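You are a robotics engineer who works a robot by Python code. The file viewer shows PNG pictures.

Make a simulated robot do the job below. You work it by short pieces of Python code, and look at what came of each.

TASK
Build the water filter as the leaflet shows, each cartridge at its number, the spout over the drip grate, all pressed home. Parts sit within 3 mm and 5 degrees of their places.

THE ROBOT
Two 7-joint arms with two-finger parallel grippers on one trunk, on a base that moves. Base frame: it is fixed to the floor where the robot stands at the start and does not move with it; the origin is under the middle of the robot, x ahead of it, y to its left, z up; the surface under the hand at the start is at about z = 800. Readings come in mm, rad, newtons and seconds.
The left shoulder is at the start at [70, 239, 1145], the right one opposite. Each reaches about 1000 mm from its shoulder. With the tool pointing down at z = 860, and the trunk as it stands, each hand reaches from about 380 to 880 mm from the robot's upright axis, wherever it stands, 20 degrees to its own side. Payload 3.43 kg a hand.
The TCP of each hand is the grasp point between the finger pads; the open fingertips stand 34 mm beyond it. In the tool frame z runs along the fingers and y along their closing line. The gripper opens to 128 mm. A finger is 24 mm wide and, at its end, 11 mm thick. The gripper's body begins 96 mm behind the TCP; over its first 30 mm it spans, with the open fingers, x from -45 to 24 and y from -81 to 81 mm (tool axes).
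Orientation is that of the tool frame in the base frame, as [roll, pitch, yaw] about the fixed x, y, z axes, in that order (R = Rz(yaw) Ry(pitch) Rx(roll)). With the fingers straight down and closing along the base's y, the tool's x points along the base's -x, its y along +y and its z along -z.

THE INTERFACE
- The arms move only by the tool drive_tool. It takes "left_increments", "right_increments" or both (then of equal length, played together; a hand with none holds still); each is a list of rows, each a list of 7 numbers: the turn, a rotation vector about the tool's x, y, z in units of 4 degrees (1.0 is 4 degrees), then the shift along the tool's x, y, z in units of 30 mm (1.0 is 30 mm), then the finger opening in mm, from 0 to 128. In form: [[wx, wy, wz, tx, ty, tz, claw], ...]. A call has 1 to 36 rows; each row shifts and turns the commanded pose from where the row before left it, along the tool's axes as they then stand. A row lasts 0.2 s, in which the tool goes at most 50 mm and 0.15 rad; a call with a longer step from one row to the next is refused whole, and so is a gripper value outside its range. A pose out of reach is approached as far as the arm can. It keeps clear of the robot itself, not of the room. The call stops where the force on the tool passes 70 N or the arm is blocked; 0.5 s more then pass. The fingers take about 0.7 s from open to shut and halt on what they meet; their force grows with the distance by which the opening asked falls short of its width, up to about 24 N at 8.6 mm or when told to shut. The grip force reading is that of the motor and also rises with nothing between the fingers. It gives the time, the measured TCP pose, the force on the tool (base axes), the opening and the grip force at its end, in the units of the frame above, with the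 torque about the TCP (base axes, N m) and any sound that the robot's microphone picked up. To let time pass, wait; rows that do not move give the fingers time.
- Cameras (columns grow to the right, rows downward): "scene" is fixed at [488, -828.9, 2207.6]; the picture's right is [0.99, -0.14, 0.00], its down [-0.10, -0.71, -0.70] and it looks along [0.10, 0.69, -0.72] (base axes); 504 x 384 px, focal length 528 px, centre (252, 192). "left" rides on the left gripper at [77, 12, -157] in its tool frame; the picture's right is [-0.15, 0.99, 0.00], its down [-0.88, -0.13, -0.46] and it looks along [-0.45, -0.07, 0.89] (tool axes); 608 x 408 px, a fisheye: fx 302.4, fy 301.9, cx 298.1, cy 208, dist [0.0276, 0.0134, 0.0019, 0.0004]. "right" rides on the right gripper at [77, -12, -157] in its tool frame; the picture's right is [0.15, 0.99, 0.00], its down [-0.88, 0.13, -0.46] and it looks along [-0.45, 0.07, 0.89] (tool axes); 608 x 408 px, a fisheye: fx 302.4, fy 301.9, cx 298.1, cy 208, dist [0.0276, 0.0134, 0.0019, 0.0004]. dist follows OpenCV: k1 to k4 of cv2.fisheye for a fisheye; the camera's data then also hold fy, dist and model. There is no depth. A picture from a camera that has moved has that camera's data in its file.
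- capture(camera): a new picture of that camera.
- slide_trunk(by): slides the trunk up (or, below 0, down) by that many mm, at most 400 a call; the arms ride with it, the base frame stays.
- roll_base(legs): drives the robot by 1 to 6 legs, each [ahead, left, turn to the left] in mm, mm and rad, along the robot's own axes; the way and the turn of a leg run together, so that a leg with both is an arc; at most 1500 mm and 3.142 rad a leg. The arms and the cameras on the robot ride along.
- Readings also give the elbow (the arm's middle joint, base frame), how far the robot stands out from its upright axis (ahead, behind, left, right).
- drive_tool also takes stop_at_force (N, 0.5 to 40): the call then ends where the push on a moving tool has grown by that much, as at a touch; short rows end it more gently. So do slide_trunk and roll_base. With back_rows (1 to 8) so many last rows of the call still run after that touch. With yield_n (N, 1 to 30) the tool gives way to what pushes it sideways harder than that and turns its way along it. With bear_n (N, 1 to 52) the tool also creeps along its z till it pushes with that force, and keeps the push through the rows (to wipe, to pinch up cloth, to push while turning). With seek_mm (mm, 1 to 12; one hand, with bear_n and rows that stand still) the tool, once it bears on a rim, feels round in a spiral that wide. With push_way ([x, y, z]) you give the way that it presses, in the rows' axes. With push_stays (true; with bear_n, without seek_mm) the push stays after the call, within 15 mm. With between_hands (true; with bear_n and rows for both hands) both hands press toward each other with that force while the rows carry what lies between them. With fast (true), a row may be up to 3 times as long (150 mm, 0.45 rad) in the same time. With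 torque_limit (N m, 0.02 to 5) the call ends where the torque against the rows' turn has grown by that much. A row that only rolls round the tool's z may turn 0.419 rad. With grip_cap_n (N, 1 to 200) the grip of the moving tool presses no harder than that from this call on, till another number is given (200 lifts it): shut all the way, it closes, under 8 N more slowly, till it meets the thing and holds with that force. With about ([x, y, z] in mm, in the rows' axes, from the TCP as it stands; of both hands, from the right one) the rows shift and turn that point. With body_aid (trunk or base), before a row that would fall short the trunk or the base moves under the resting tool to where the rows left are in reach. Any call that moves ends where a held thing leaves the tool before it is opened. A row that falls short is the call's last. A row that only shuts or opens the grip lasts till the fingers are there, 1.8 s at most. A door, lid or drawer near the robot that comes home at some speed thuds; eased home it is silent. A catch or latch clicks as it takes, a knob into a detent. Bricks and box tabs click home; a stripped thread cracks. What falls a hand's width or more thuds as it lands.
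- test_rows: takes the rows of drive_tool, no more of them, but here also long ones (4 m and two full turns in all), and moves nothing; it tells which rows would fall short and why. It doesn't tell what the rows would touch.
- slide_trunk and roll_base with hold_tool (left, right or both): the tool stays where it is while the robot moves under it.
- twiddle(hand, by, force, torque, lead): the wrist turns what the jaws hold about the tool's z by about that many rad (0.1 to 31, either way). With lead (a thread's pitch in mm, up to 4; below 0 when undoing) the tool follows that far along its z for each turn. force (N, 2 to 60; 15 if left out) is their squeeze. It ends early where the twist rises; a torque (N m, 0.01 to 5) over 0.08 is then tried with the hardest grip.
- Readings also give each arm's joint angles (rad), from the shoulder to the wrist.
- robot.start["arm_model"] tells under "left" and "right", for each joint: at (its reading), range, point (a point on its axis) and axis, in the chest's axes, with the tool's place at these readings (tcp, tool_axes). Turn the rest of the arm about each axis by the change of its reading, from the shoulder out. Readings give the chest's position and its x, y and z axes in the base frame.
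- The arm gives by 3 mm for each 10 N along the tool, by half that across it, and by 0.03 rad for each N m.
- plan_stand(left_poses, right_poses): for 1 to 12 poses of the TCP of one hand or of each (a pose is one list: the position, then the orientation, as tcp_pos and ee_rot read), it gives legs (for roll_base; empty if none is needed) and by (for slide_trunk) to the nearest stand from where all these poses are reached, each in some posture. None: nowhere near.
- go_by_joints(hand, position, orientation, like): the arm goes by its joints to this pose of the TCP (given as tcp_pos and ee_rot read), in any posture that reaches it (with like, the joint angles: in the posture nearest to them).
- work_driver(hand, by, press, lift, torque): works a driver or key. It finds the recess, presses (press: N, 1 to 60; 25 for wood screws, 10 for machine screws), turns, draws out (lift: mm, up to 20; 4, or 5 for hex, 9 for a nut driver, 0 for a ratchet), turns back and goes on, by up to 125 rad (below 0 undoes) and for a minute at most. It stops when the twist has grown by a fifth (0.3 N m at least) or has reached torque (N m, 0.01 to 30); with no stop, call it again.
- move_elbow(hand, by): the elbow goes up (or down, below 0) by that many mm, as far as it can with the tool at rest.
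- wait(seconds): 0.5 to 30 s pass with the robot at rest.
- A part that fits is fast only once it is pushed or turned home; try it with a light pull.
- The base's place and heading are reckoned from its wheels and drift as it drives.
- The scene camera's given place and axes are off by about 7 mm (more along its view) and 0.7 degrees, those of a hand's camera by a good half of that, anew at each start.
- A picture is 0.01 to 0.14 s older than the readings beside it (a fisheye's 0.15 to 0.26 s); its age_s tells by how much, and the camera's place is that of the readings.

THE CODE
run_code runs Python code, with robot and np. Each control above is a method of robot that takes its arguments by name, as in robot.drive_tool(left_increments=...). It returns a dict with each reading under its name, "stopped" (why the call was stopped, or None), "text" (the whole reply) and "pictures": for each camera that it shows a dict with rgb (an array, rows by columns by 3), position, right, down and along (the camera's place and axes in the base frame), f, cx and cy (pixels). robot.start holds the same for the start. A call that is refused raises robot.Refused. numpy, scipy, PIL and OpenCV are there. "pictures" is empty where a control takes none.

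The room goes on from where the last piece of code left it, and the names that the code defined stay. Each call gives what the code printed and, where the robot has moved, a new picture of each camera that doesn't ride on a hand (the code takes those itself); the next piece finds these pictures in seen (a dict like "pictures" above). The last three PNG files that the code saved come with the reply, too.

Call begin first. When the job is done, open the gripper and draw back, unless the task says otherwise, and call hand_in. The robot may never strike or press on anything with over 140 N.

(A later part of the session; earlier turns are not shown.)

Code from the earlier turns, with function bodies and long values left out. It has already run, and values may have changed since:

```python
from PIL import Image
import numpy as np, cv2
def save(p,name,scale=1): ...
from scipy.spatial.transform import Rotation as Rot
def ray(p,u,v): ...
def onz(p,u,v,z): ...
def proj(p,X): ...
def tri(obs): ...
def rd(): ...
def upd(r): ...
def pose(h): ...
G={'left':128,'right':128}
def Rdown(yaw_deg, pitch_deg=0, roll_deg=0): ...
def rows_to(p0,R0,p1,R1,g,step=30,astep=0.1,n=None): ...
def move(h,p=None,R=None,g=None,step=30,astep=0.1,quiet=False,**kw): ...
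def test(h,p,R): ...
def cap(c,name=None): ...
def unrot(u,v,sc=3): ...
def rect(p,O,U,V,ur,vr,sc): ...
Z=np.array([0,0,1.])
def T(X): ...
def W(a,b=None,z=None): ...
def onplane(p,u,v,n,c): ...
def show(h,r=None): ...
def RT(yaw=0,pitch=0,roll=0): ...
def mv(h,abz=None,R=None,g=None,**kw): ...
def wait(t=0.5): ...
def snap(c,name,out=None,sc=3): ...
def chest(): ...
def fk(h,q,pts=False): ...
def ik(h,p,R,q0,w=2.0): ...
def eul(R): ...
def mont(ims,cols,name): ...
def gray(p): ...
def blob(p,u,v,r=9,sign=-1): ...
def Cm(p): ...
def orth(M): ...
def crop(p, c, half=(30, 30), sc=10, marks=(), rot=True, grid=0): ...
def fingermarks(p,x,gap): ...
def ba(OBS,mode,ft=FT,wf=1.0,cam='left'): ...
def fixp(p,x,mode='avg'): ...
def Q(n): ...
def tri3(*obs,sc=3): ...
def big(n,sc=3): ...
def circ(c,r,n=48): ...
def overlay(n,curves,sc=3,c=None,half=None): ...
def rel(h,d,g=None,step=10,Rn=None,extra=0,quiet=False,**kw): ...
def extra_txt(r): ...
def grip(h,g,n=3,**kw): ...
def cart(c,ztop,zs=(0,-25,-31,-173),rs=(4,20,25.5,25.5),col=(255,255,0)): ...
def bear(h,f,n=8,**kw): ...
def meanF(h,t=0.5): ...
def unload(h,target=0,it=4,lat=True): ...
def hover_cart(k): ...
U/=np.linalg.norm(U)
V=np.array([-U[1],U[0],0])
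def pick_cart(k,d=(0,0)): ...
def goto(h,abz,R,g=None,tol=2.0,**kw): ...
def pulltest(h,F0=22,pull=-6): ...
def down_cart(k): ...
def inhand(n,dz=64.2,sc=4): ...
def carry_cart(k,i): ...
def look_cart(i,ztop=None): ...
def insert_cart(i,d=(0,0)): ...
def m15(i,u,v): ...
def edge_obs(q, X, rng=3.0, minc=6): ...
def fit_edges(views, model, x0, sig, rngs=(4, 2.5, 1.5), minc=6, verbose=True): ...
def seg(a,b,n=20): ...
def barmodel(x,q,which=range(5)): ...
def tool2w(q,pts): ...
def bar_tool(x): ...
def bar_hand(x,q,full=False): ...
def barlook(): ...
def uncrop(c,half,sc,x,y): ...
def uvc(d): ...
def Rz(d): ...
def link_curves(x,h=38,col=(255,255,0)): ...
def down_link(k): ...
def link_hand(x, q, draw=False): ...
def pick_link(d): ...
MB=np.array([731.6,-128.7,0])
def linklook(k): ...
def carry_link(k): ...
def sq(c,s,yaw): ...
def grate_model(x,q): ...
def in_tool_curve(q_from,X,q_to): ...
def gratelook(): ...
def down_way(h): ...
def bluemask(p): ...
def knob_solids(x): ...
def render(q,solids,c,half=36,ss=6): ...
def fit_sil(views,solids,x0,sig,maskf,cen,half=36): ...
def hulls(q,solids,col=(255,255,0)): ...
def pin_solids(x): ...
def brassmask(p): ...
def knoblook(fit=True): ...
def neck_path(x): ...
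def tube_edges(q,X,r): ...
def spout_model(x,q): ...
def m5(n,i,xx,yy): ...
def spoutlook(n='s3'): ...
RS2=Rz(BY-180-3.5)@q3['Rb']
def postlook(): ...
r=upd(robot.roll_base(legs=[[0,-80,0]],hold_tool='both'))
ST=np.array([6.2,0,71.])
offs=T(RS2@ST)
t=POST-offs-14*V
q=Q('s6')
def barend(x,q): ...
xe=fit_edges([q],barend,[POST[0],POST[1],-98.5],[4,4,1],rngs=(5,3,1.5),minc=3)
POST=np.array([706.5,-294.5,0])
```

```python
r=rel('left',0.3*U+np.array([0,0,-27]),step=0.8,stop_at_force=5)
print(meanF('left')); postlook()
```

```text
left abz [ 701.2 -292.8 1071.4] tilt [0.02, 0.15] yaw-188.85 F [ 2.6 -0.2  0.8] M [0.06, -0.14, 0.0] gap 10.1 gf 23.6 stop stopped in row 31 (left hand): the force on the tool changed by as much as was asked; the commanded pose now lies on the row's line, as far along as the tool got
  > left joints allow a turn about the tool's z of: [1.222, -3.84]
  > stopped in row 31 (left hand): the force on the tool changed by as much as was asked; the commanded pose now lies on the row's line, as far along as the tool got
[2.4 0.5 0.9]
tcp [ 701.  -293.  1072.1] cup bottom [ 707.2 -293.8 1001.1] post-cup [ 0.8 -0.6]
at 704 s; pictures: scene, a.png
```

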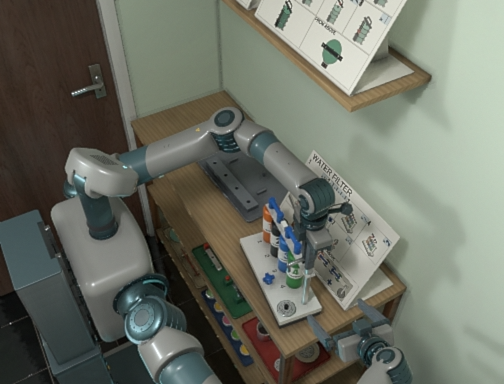

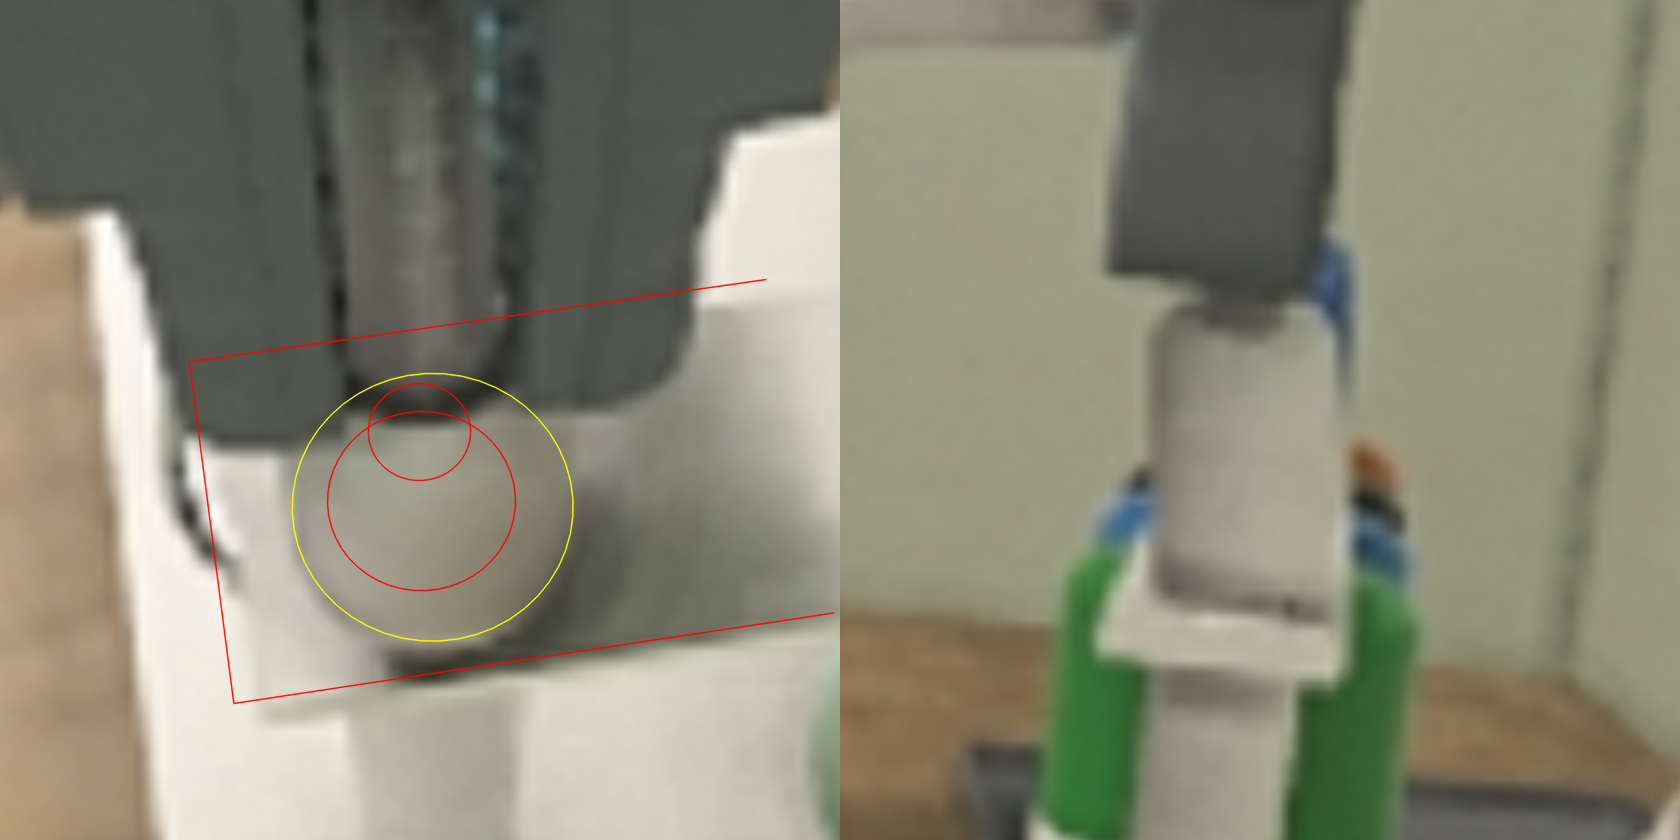

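```python
r=rel('left',[0.5,0,-7],step=0.7,stop_at_force=14)
r=bear('left',17)
postlook()
```

```text
left abz [ 700.9 -292.6 1071.3] tilt [0.16, -0.12] yaw-188.85 F [ 2.6 -0.3  0.3] M [0.02, -0.02, 0.0] gap 10.1 gf 24.0 stop stopped in row 11 (left hand): the force on the tool changed by as much as was asked; the commanded pose now lies on the row's line, as far along as the tool got
  > left joints allow a turn about the tool's z of: [1.222, -4.014]
  > stopped in row 11 (left hand): the force on the tool changed by as much as was asked; the commanded pose now lies on the row's line, as far along as the tool got
left abz [ 700.7 -292.9 1071. ] tilt [-0.21, 0.13] yaw-188.79 F [ 2.4  0.4 16.7] M [0.07, -0.03, 0.0] gap 10.1 gf 23.9 stop None
  > left_mean force: [2.01, 1.14, 13.89]
  > right_mean force: [0.16, 0.06, 0.03]
  > left joints allow a turn about the tool's z of: [1.222, -4.014]
tcp [ 701.3 -292.6 1071.2] cup bottom [ 707.2 -293.4 1000.1] post-cup [ 1.2 -0.6]
at 710 s; pictures: scene, a.png
```

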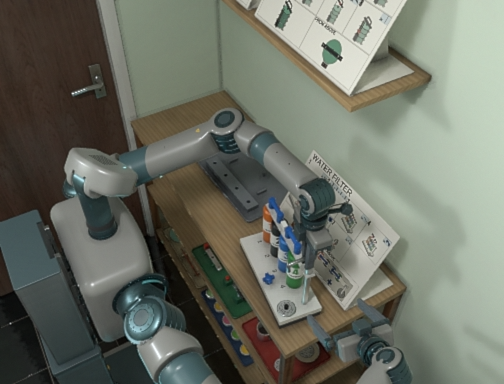

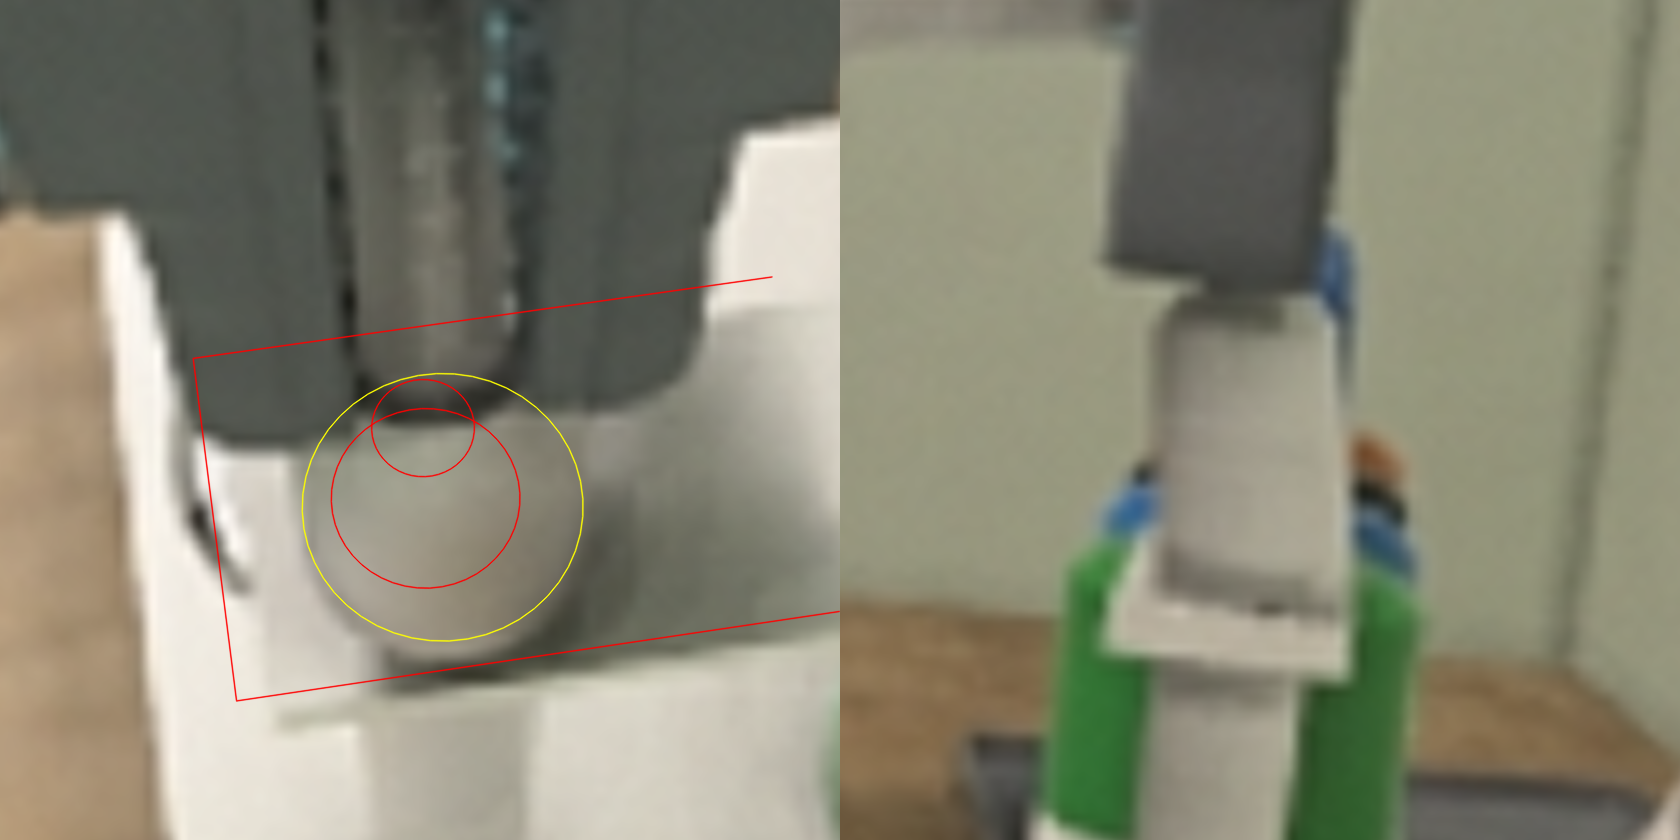

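```python
q=Q('r10')
def planeview(q,c,ur=(-80,40),vr=(940,1090),sc=7):
    return rect(q,W(c[0],c[1],0),W(V),Z,ur,vr,sc)
im=planeview(q,POST); im=cv2.convertScaleAbs(im,alpha=1.8,beta=-130)
for uu in (-20,-10,0,10,20): cv2.line(im,((uu+80)*7,0),((uu+80)*7,im.shape[0]),(255,0,0),1)
Image.fromarray(im).save('a.png')
def cyl(x,q,z0,z1):
    c=POST+x[0]*V
    return tube_edges(q,seg(c+[0,0,z0]+V*np.tan(np.radians(x[1]))*(z0-1001),c+[0,0,z1]+V*np.tan(np.radians(x[1]))*(z1-1001),20),x[2])
fit_edges([q],lambda x,q:cyl(x,q,900,985),[0,0,10],[5,3,1],rngs=(6,3,1.5),minc=2)
fit_edges([q],lambda x,q:cyl(x,q,1006,1030),[0,-2,11],[5,4,.3],rngs=(6,3,1.5),minc=2)
```

```text
fit [-0.09, -0.23, 8.9] n 38 med 0.19
fit [0.11, -2.69, 12.46] n 36 med 0.38
at 710 s; pictures: a.png
```

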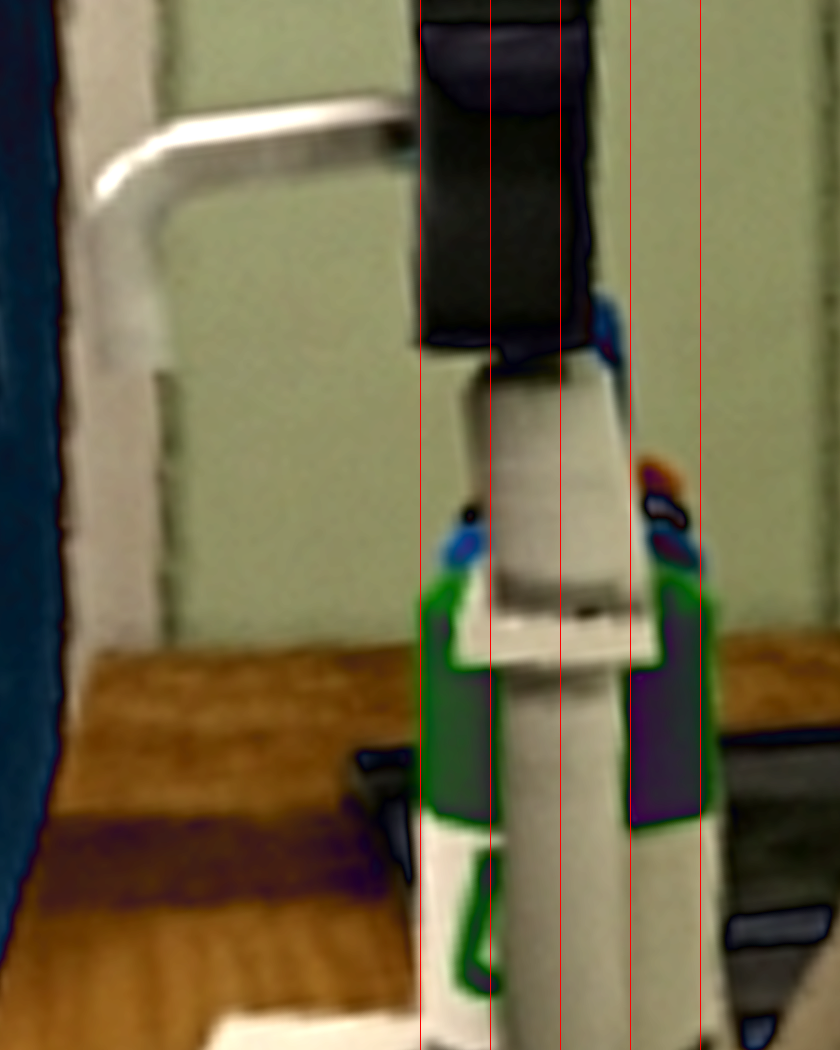

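```python
def rot_about(h,axis,deg,pivot,n=4,**kw):
    p0,R0=pose(h); Rn=Rot.from_rotvec(W(axis)*np.radians(deg)).as_matrix(); c=W(pivot)
    rows=rows_to(p0,R0,c+Rn@(p0-c),Rn@R0,G[h],n=n)
    r=upd(robot.drive_tool(**{h+'_increments':rows},**kw)); show(h,r); extra_txt(r); return r
def sideview(name):
    snap('right',name); im=planeview(Q(name),POST,vr=(960,1090))
    im=np.clip((im.astype(float)-70)*1.8,0,255).astype(np.uint8).copy()
    for uu in (-60,-11,11): cv2.line(im,((uu+80)*7,0),((uu+80)*7,im.shape[0]),(255,0,0),1)
    cv2.line(im,(0,(1090-1075)*7),(im.shape[1],(1090-1075)*7),(255,0,0),1)
    return im
unload('left',4,it=4)
piv=np.array([707.5,-293.6,1003])
rot_about('left',-U,3,piv,n=6); print(meanF('left')); i1=sideview('r11')
rot_about('left',-U,2.5,piv,n=5); print(meanF('left')); i2=sideview('r12')
mont([i1,i2],2,'a.png')
```

```text
F [ 2.4  0.9 15.6] z 1071.0
   F [ 3.5 -1.4  9.4] z 1072.6
   F [2.4 0.2 7.1] z 1072.6
   F [0.4 2.  4.7] z 1072.3
left abz [ 705.7 -293.4 1070.8] tilt [-2.7, 0.52] yaw-189.08 F [5.1 1.4 1.7] M [-0.07, -0.18, -0.03] gap 10.1 gf 24.1 stop None
  > left joints allow a turn about the tool's z of: [1.222, -3.84]
  > heard: snap
[4.3 1.6 2.1]
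left abz [ 706.  -293.8 1071.3] tilt [-5.26, 0.8] yaw-189.02 F [0.5 0.8 3.8] M [0.01, -0.19, 0.03] gap 10.1 gf 23.9 stop None
  > left joints allow a turn about the tool's z of: [1.047, -3.84]
[0.  1.  2.2]
at 718 s; pictures: scene, a.png
```

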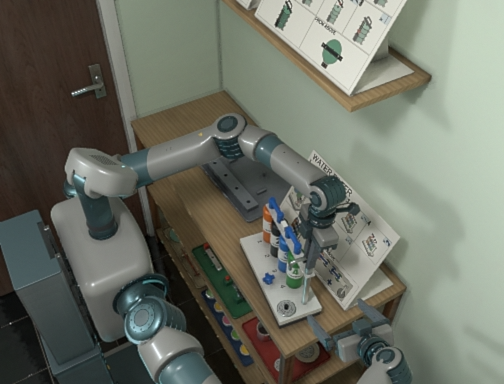

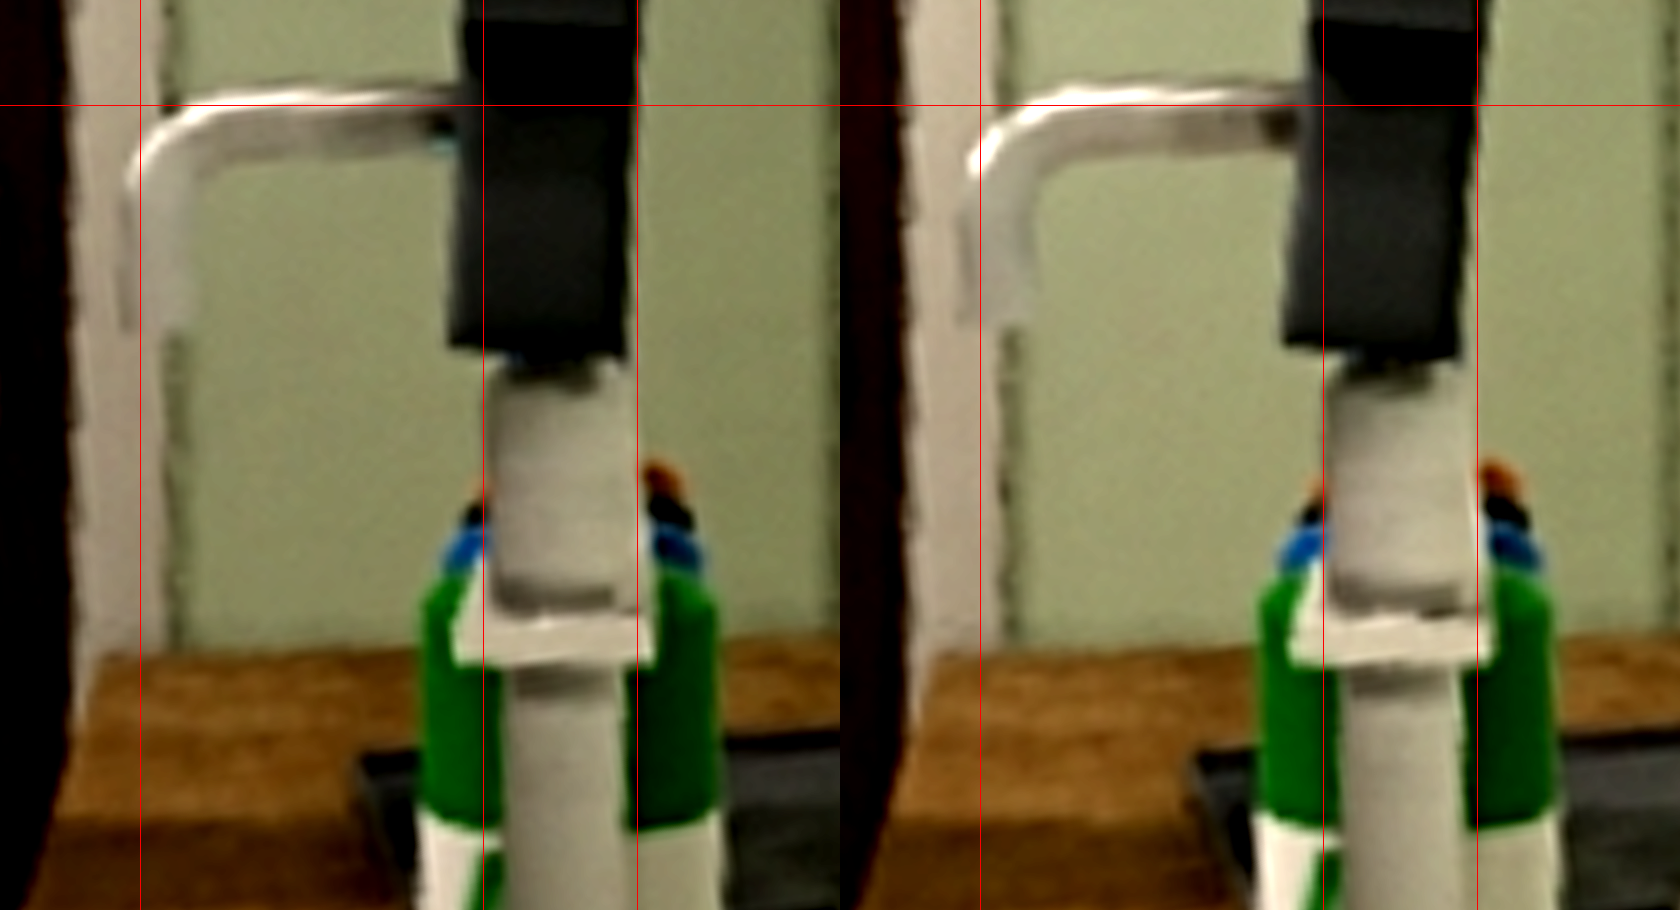

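```python
r=bear('left',14,push_way=down_way('left'))
i1=sideview('r11')
unload('left',3,it=5)
grip('left',44,n=3)
r=rel('left',[0,0,62],step=5,stop_at_force=4)
i2=sideview('r12'); mont([i1,i2],2,'a.png')
snap('left','s7','b.png',3)
```

```text
left abz [ 706.  -293.8 1071.2] tilt [-5.33, 0.7] yaw-189.07 F [-0.6  1.3 13.9] M [0.08, -0.04, 0.02] gap 10.1 gf 24.3 stop None
  > left_mean force: [-1.14, 1.33, 11.74]
  > right_mean force: [0.01, -0.02, -0.12]
  > left joints allow a turn about the tool's z of: [1.047, -4.014]
   F [-0.8  1.9 14.6] z 1071.2
   F [-1.2  2.1  5.7] z 1071.2
   F [-1.2  1.2  5.4] z 1071.2
   F [ 0.3 -0.8  5.6] z 1071.2
   F [ 0.2 -1.4  3.2] z 1071.3
left abz [ 705.5 -293.8 1071.3] tilt [-5.61, 0.79] yaw-188.96 F [-0.4  0.1  0.3] M [0.04, 0.0, -0.02] gap 44.0 gf 0.1 stop None
  > left_mean force: [0.52, -0.63, 0.18]
  > right_mean force: [-0.03, 0.02, 0.09]
  > left joints allow a turn about the tool's z of: [1.047, -4.014]
left abz [ 705.  -293.2 1131.4] tilt [-5.55, 0.79] yaw-189.07 F [-0.4  0.6  0.5] M [0.03, 0.02, -0.02] gap 44.0 gf 0.2 stop None
  > left joints allow a turn about the tool's z of: [1.047, -3.665]
at 731 s; pictures: scene, a.png, b.png
```

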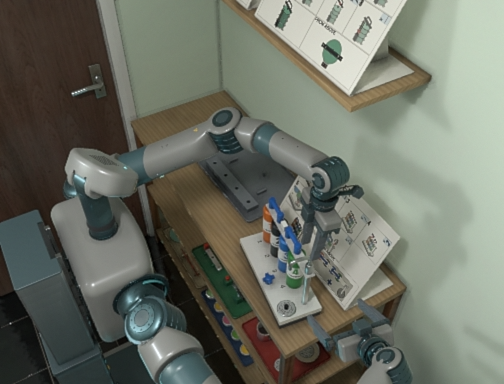

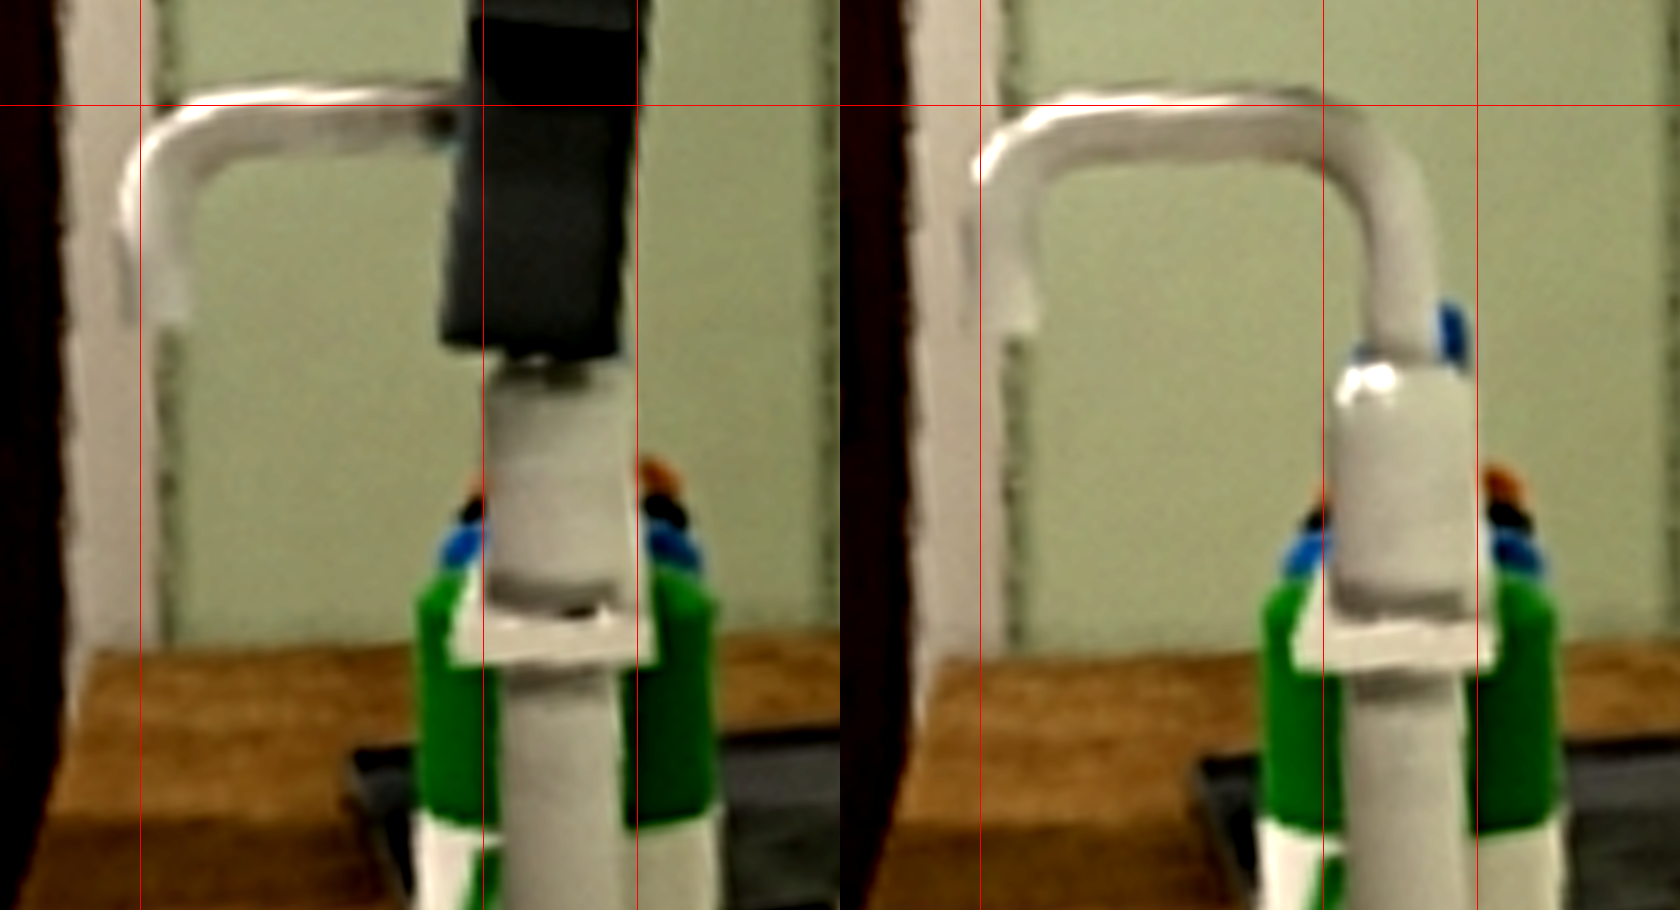

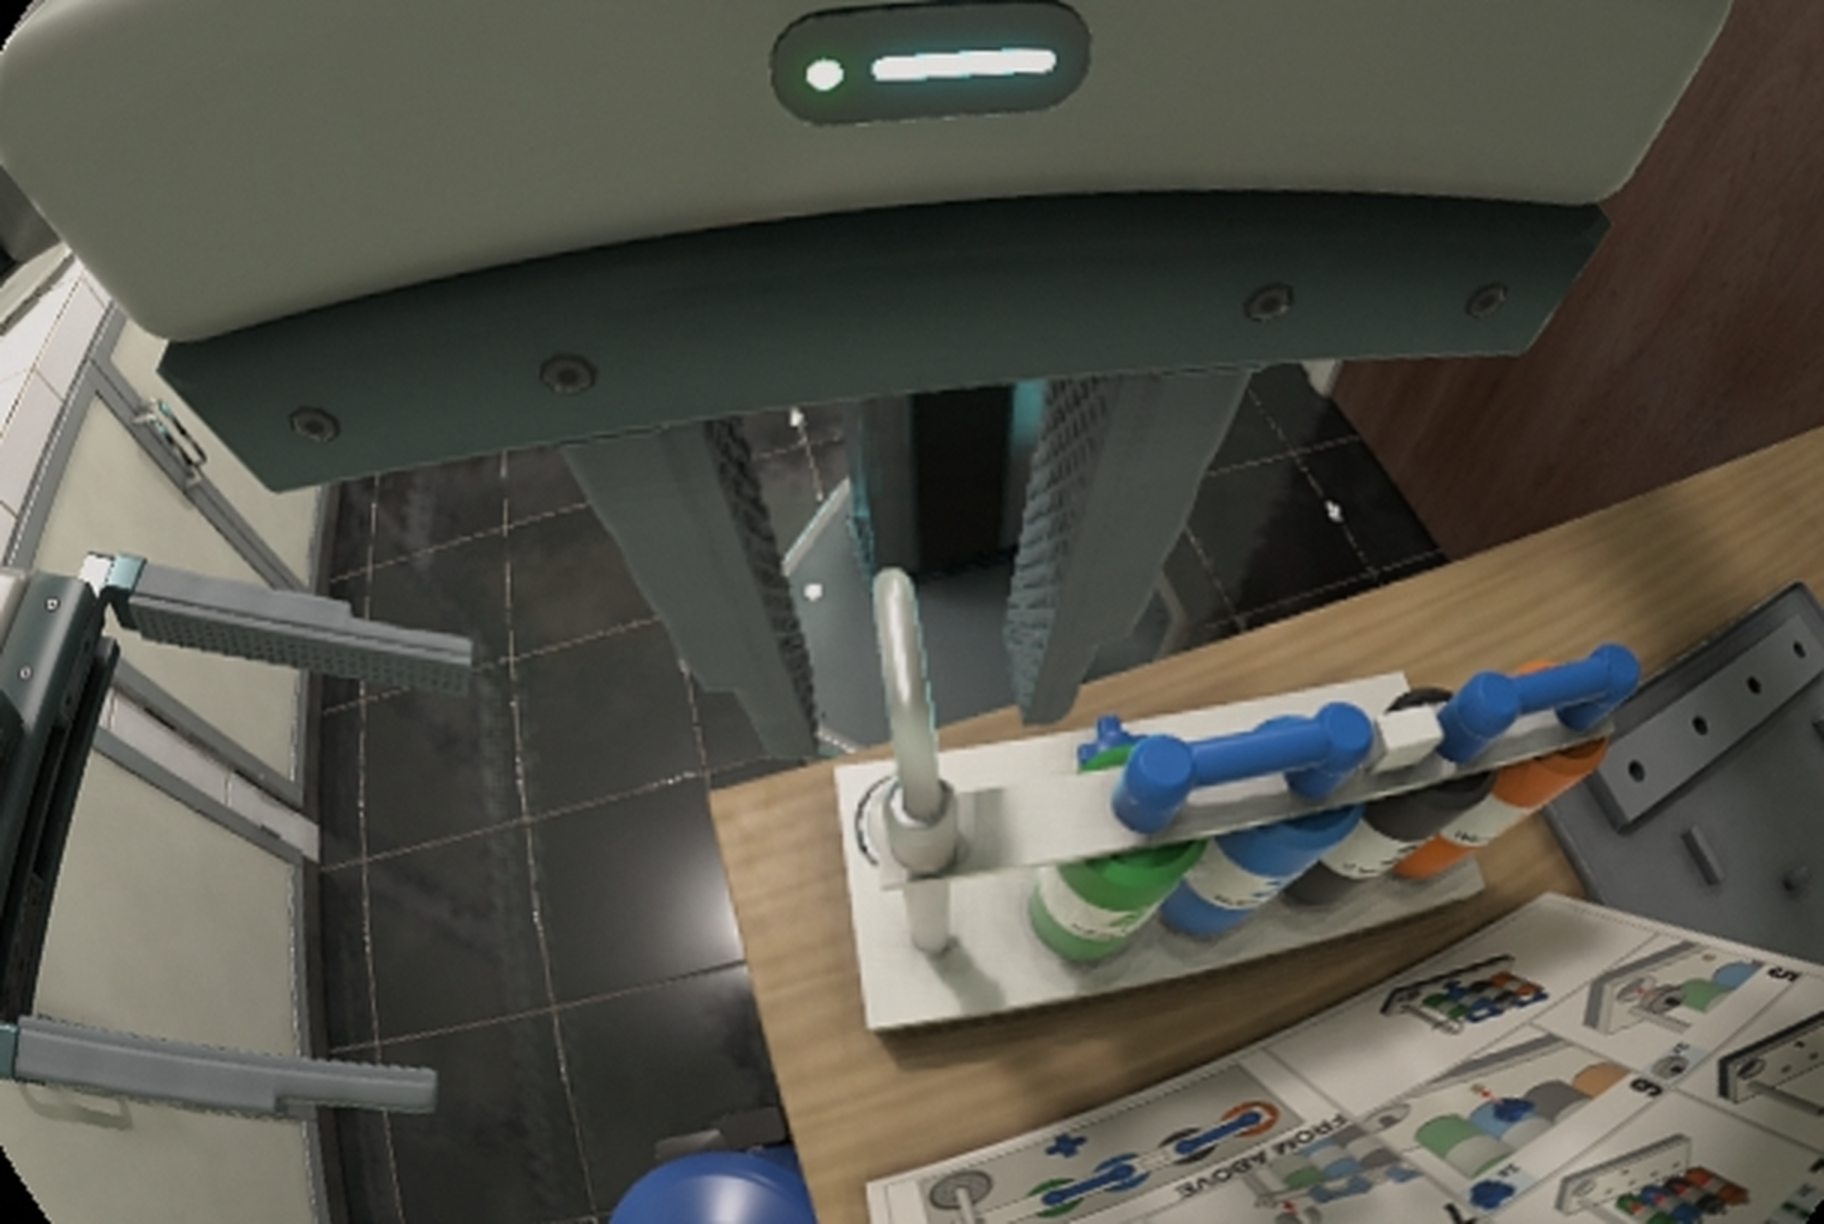

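```python
mv('left',[690,-293,1135],RT(-188.9),g=128,quiet=True); snap('left','f0')
mv('left',[690,-280,1135],RT(-98.9),quiet=True); snap('left','f1')
mv('left',[700,-290,1135],RT(-8.9),quiet=True); snap('left','f2')
def neck_model(x,q):
    u=np.array([np.cos(np.radians(x[2])),np.sin(np.radians(x[2])),0]); c=np.array([x[0],x[1],1072.])
    return tube_edges(q,seg(c+14*u,c+46*u,25),5.2)+tube_edges(q,seg(c-[0,0,68],c-[0,0,42],12),10.9)
ims=[]
for n in ('f0','f2'):
    q=Q(n)
    x=fit_edges([q],neck_model,[707,-293.6,171],[1,2,5],rngs=(4,2.5,1.5),minc=3)
    xe=fit_edges([q],lambda x,q:barend(x,q)[1:3],[707,-293.6,-98.8],[3,3,2],rngs=(4,2.5,1.5),minc=3)
    print(n,'spout - square to bar',x[2]-(xe[2]+270))
    ims.append(overlay(n,[(X,(255,0,0)) for X in neck_model(x,q)+barend(xe,q)[1:3]],4,[690,-250,1030],(110,90)))
mont(ims,2,'a.png')
Image.fromarray(big('f1')).save('b.png')
```

```text
fit [707.21, -294.44, 171.24] n 68 med 0.22
fit [706.73, -293.54, -99.12] n 108 med 0.26
f0 spout - square to bar 0.3593153121334751
fit [705.32, -294.68, 170.64] n 74 med 0.24
fit [705.64, -293.42, -98.61] n 94 med 0.2
f2 spout - square to bar -0.7433828475230655
at 742 s; pictures: scene, a.png, b.png
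```

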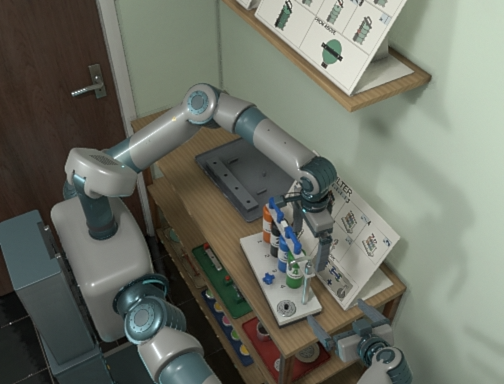

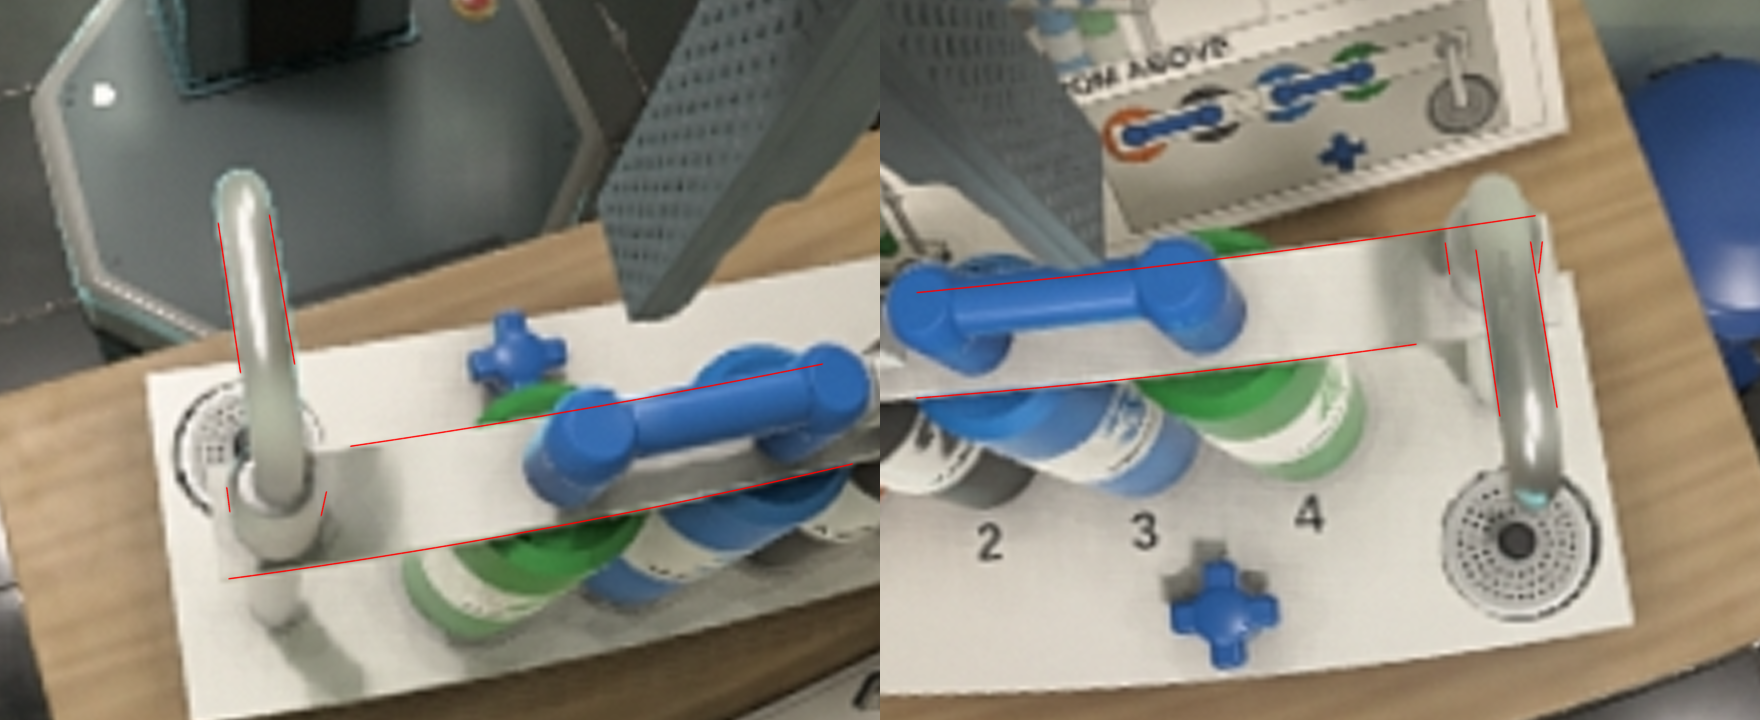

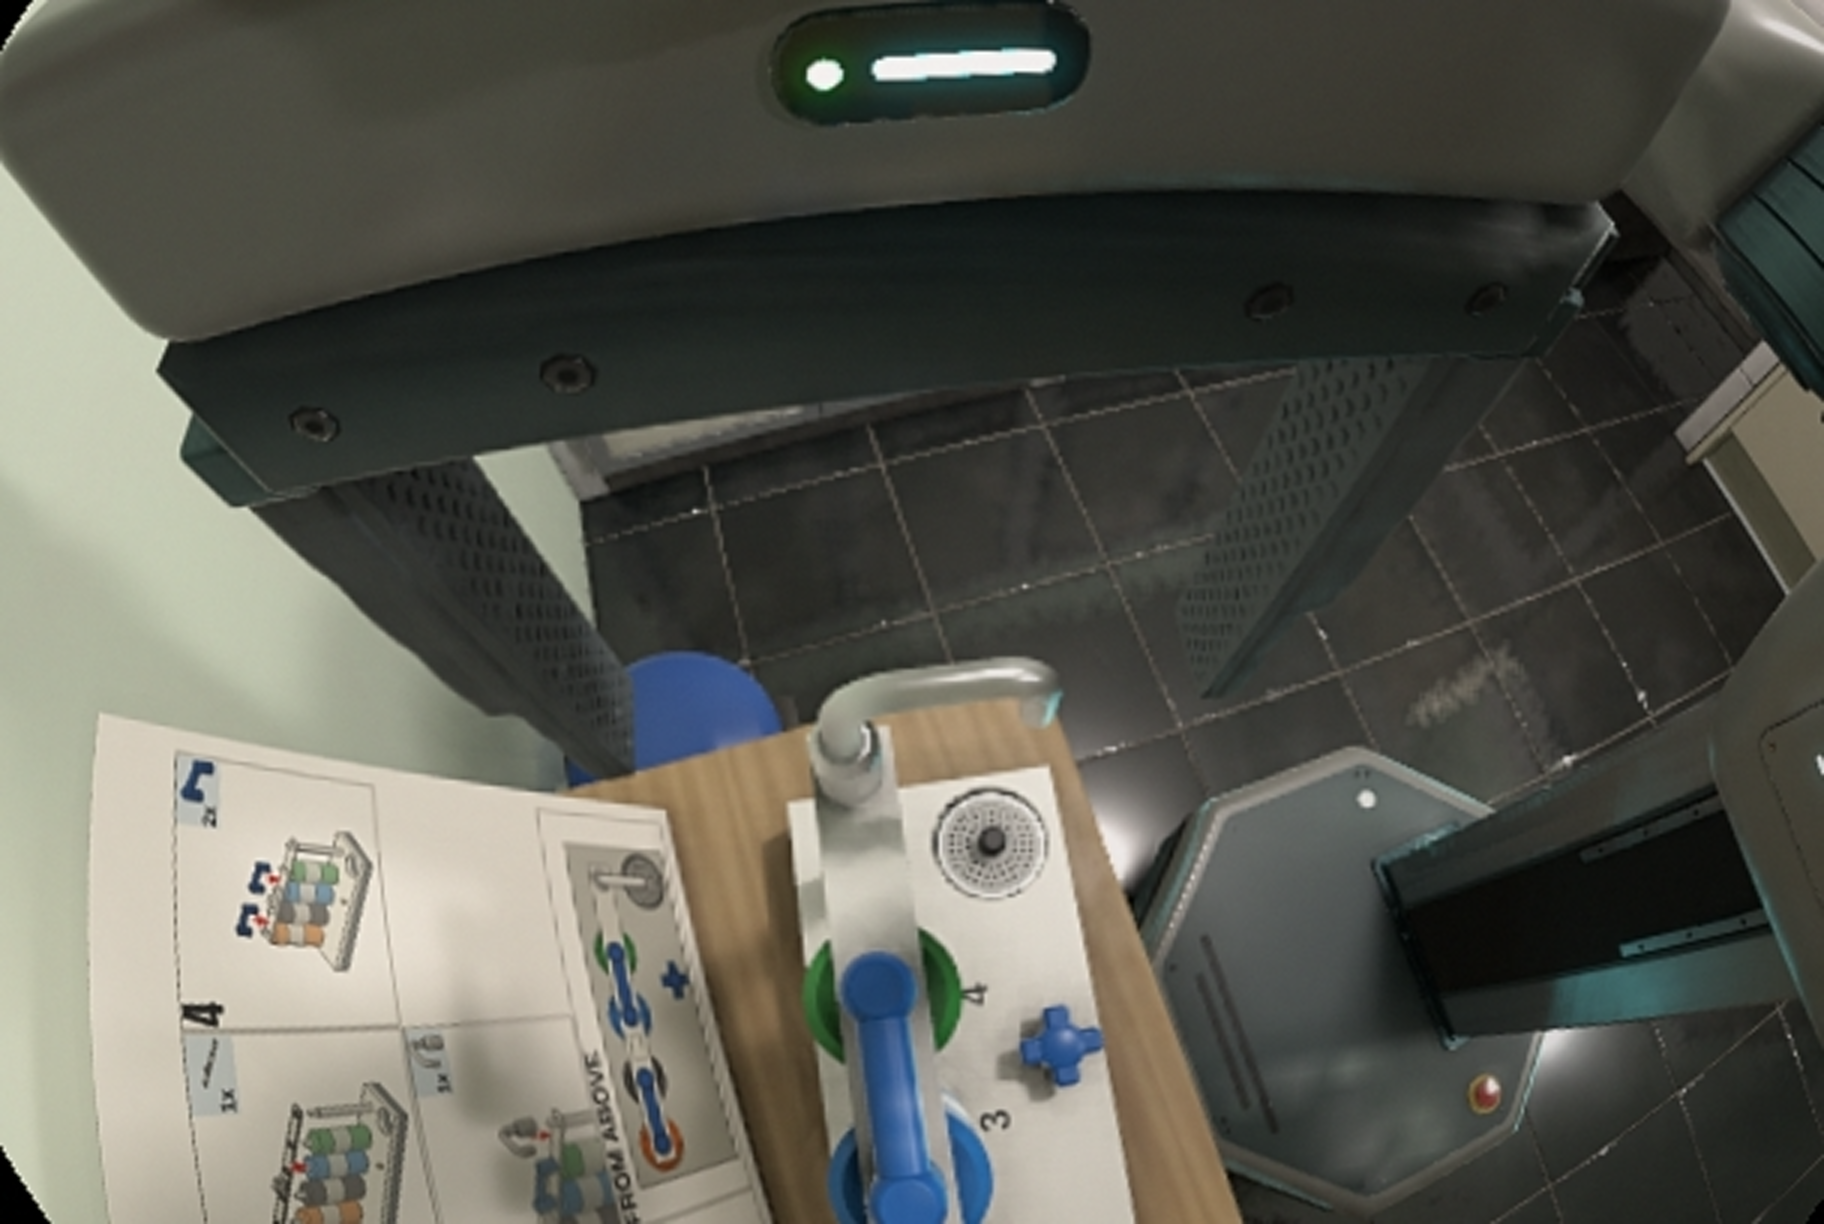

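```python
mv('left',[690,-150,1140],RT(-8.9),quiet=True)
mv('left',[640,-100,1140],RT(-8.9),quiet=True)
r=upd(robot.roll_base(legs=[[-170,0,0]])); extra_txt(r); show('left'); show('right')
RF=RT(-8.9,72)
for i,pp in enumerate([[590,-60,1035],[580,-170,1035],[560,-130,900]]):
    tt=test('left',W(pp),RF); print(tt)
    if 'every row' in tt:
        mv('left',pp,RF,step=20); snap('left','z%d'%i)
def frontview(n,ur,vr,sc,vo=0): return rect(Q(n),W(MB+vo*V),W(U),Z,ur,vr,sc)
Image.fromarray(frontview('z0',(-130,20),(970,1050),9)).save('a.png')
Image.fromarray(frontview('z1',(-30,190),(970,1085),7)).save('b.png')
Image.fromarray(big('z2')).save('c.png')
```

```text
left abz [ 471.8 -101.1 1142.8] tilt [-0.02, -0.15] yaw-9.39 F [-0.4 -0.1 -0.2] M [0.03, -0.01, -0.01] gap 128.0 gf 0.0 stop None
right abz [ 512.3 -472.7 1045.6] tilt [9.12, 48.71] yaw79.39 F [ 0.8 -0.4  0.1] M [0.01, -0.02, 0.0] gap 128.3 gf 0.0 stop None
every row is in reach
left abz [ 591.1  -60.5 1033.9] tilt [53.75, -8.66] yaw-9.13 F [-0.2 -0.5  0. ] M [0.04, 0.03, 0.0] gap 128.0 gf 0.0 stop None
every row is in reach
left abz [ 581.4 -170.9 1036.9] tilt [53.87, -7.76] yaw-8.22 F [-0.9 -0.3 -1. ] M [-0.03, 0.01, 0.01] gap 128.0 gf 0.1 stop None
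every row is in reach
left abz [ 560.2 -128.7  899. ] tilt [53.89, -8.36] yaw-8.77 F [ 0.3 -1.   0. ] M [0.0, 0.03, -0.02] gap 128.0 gf 0.1 stop None
at 755 s; pictures: scene, a.png, b.png, c.png
```

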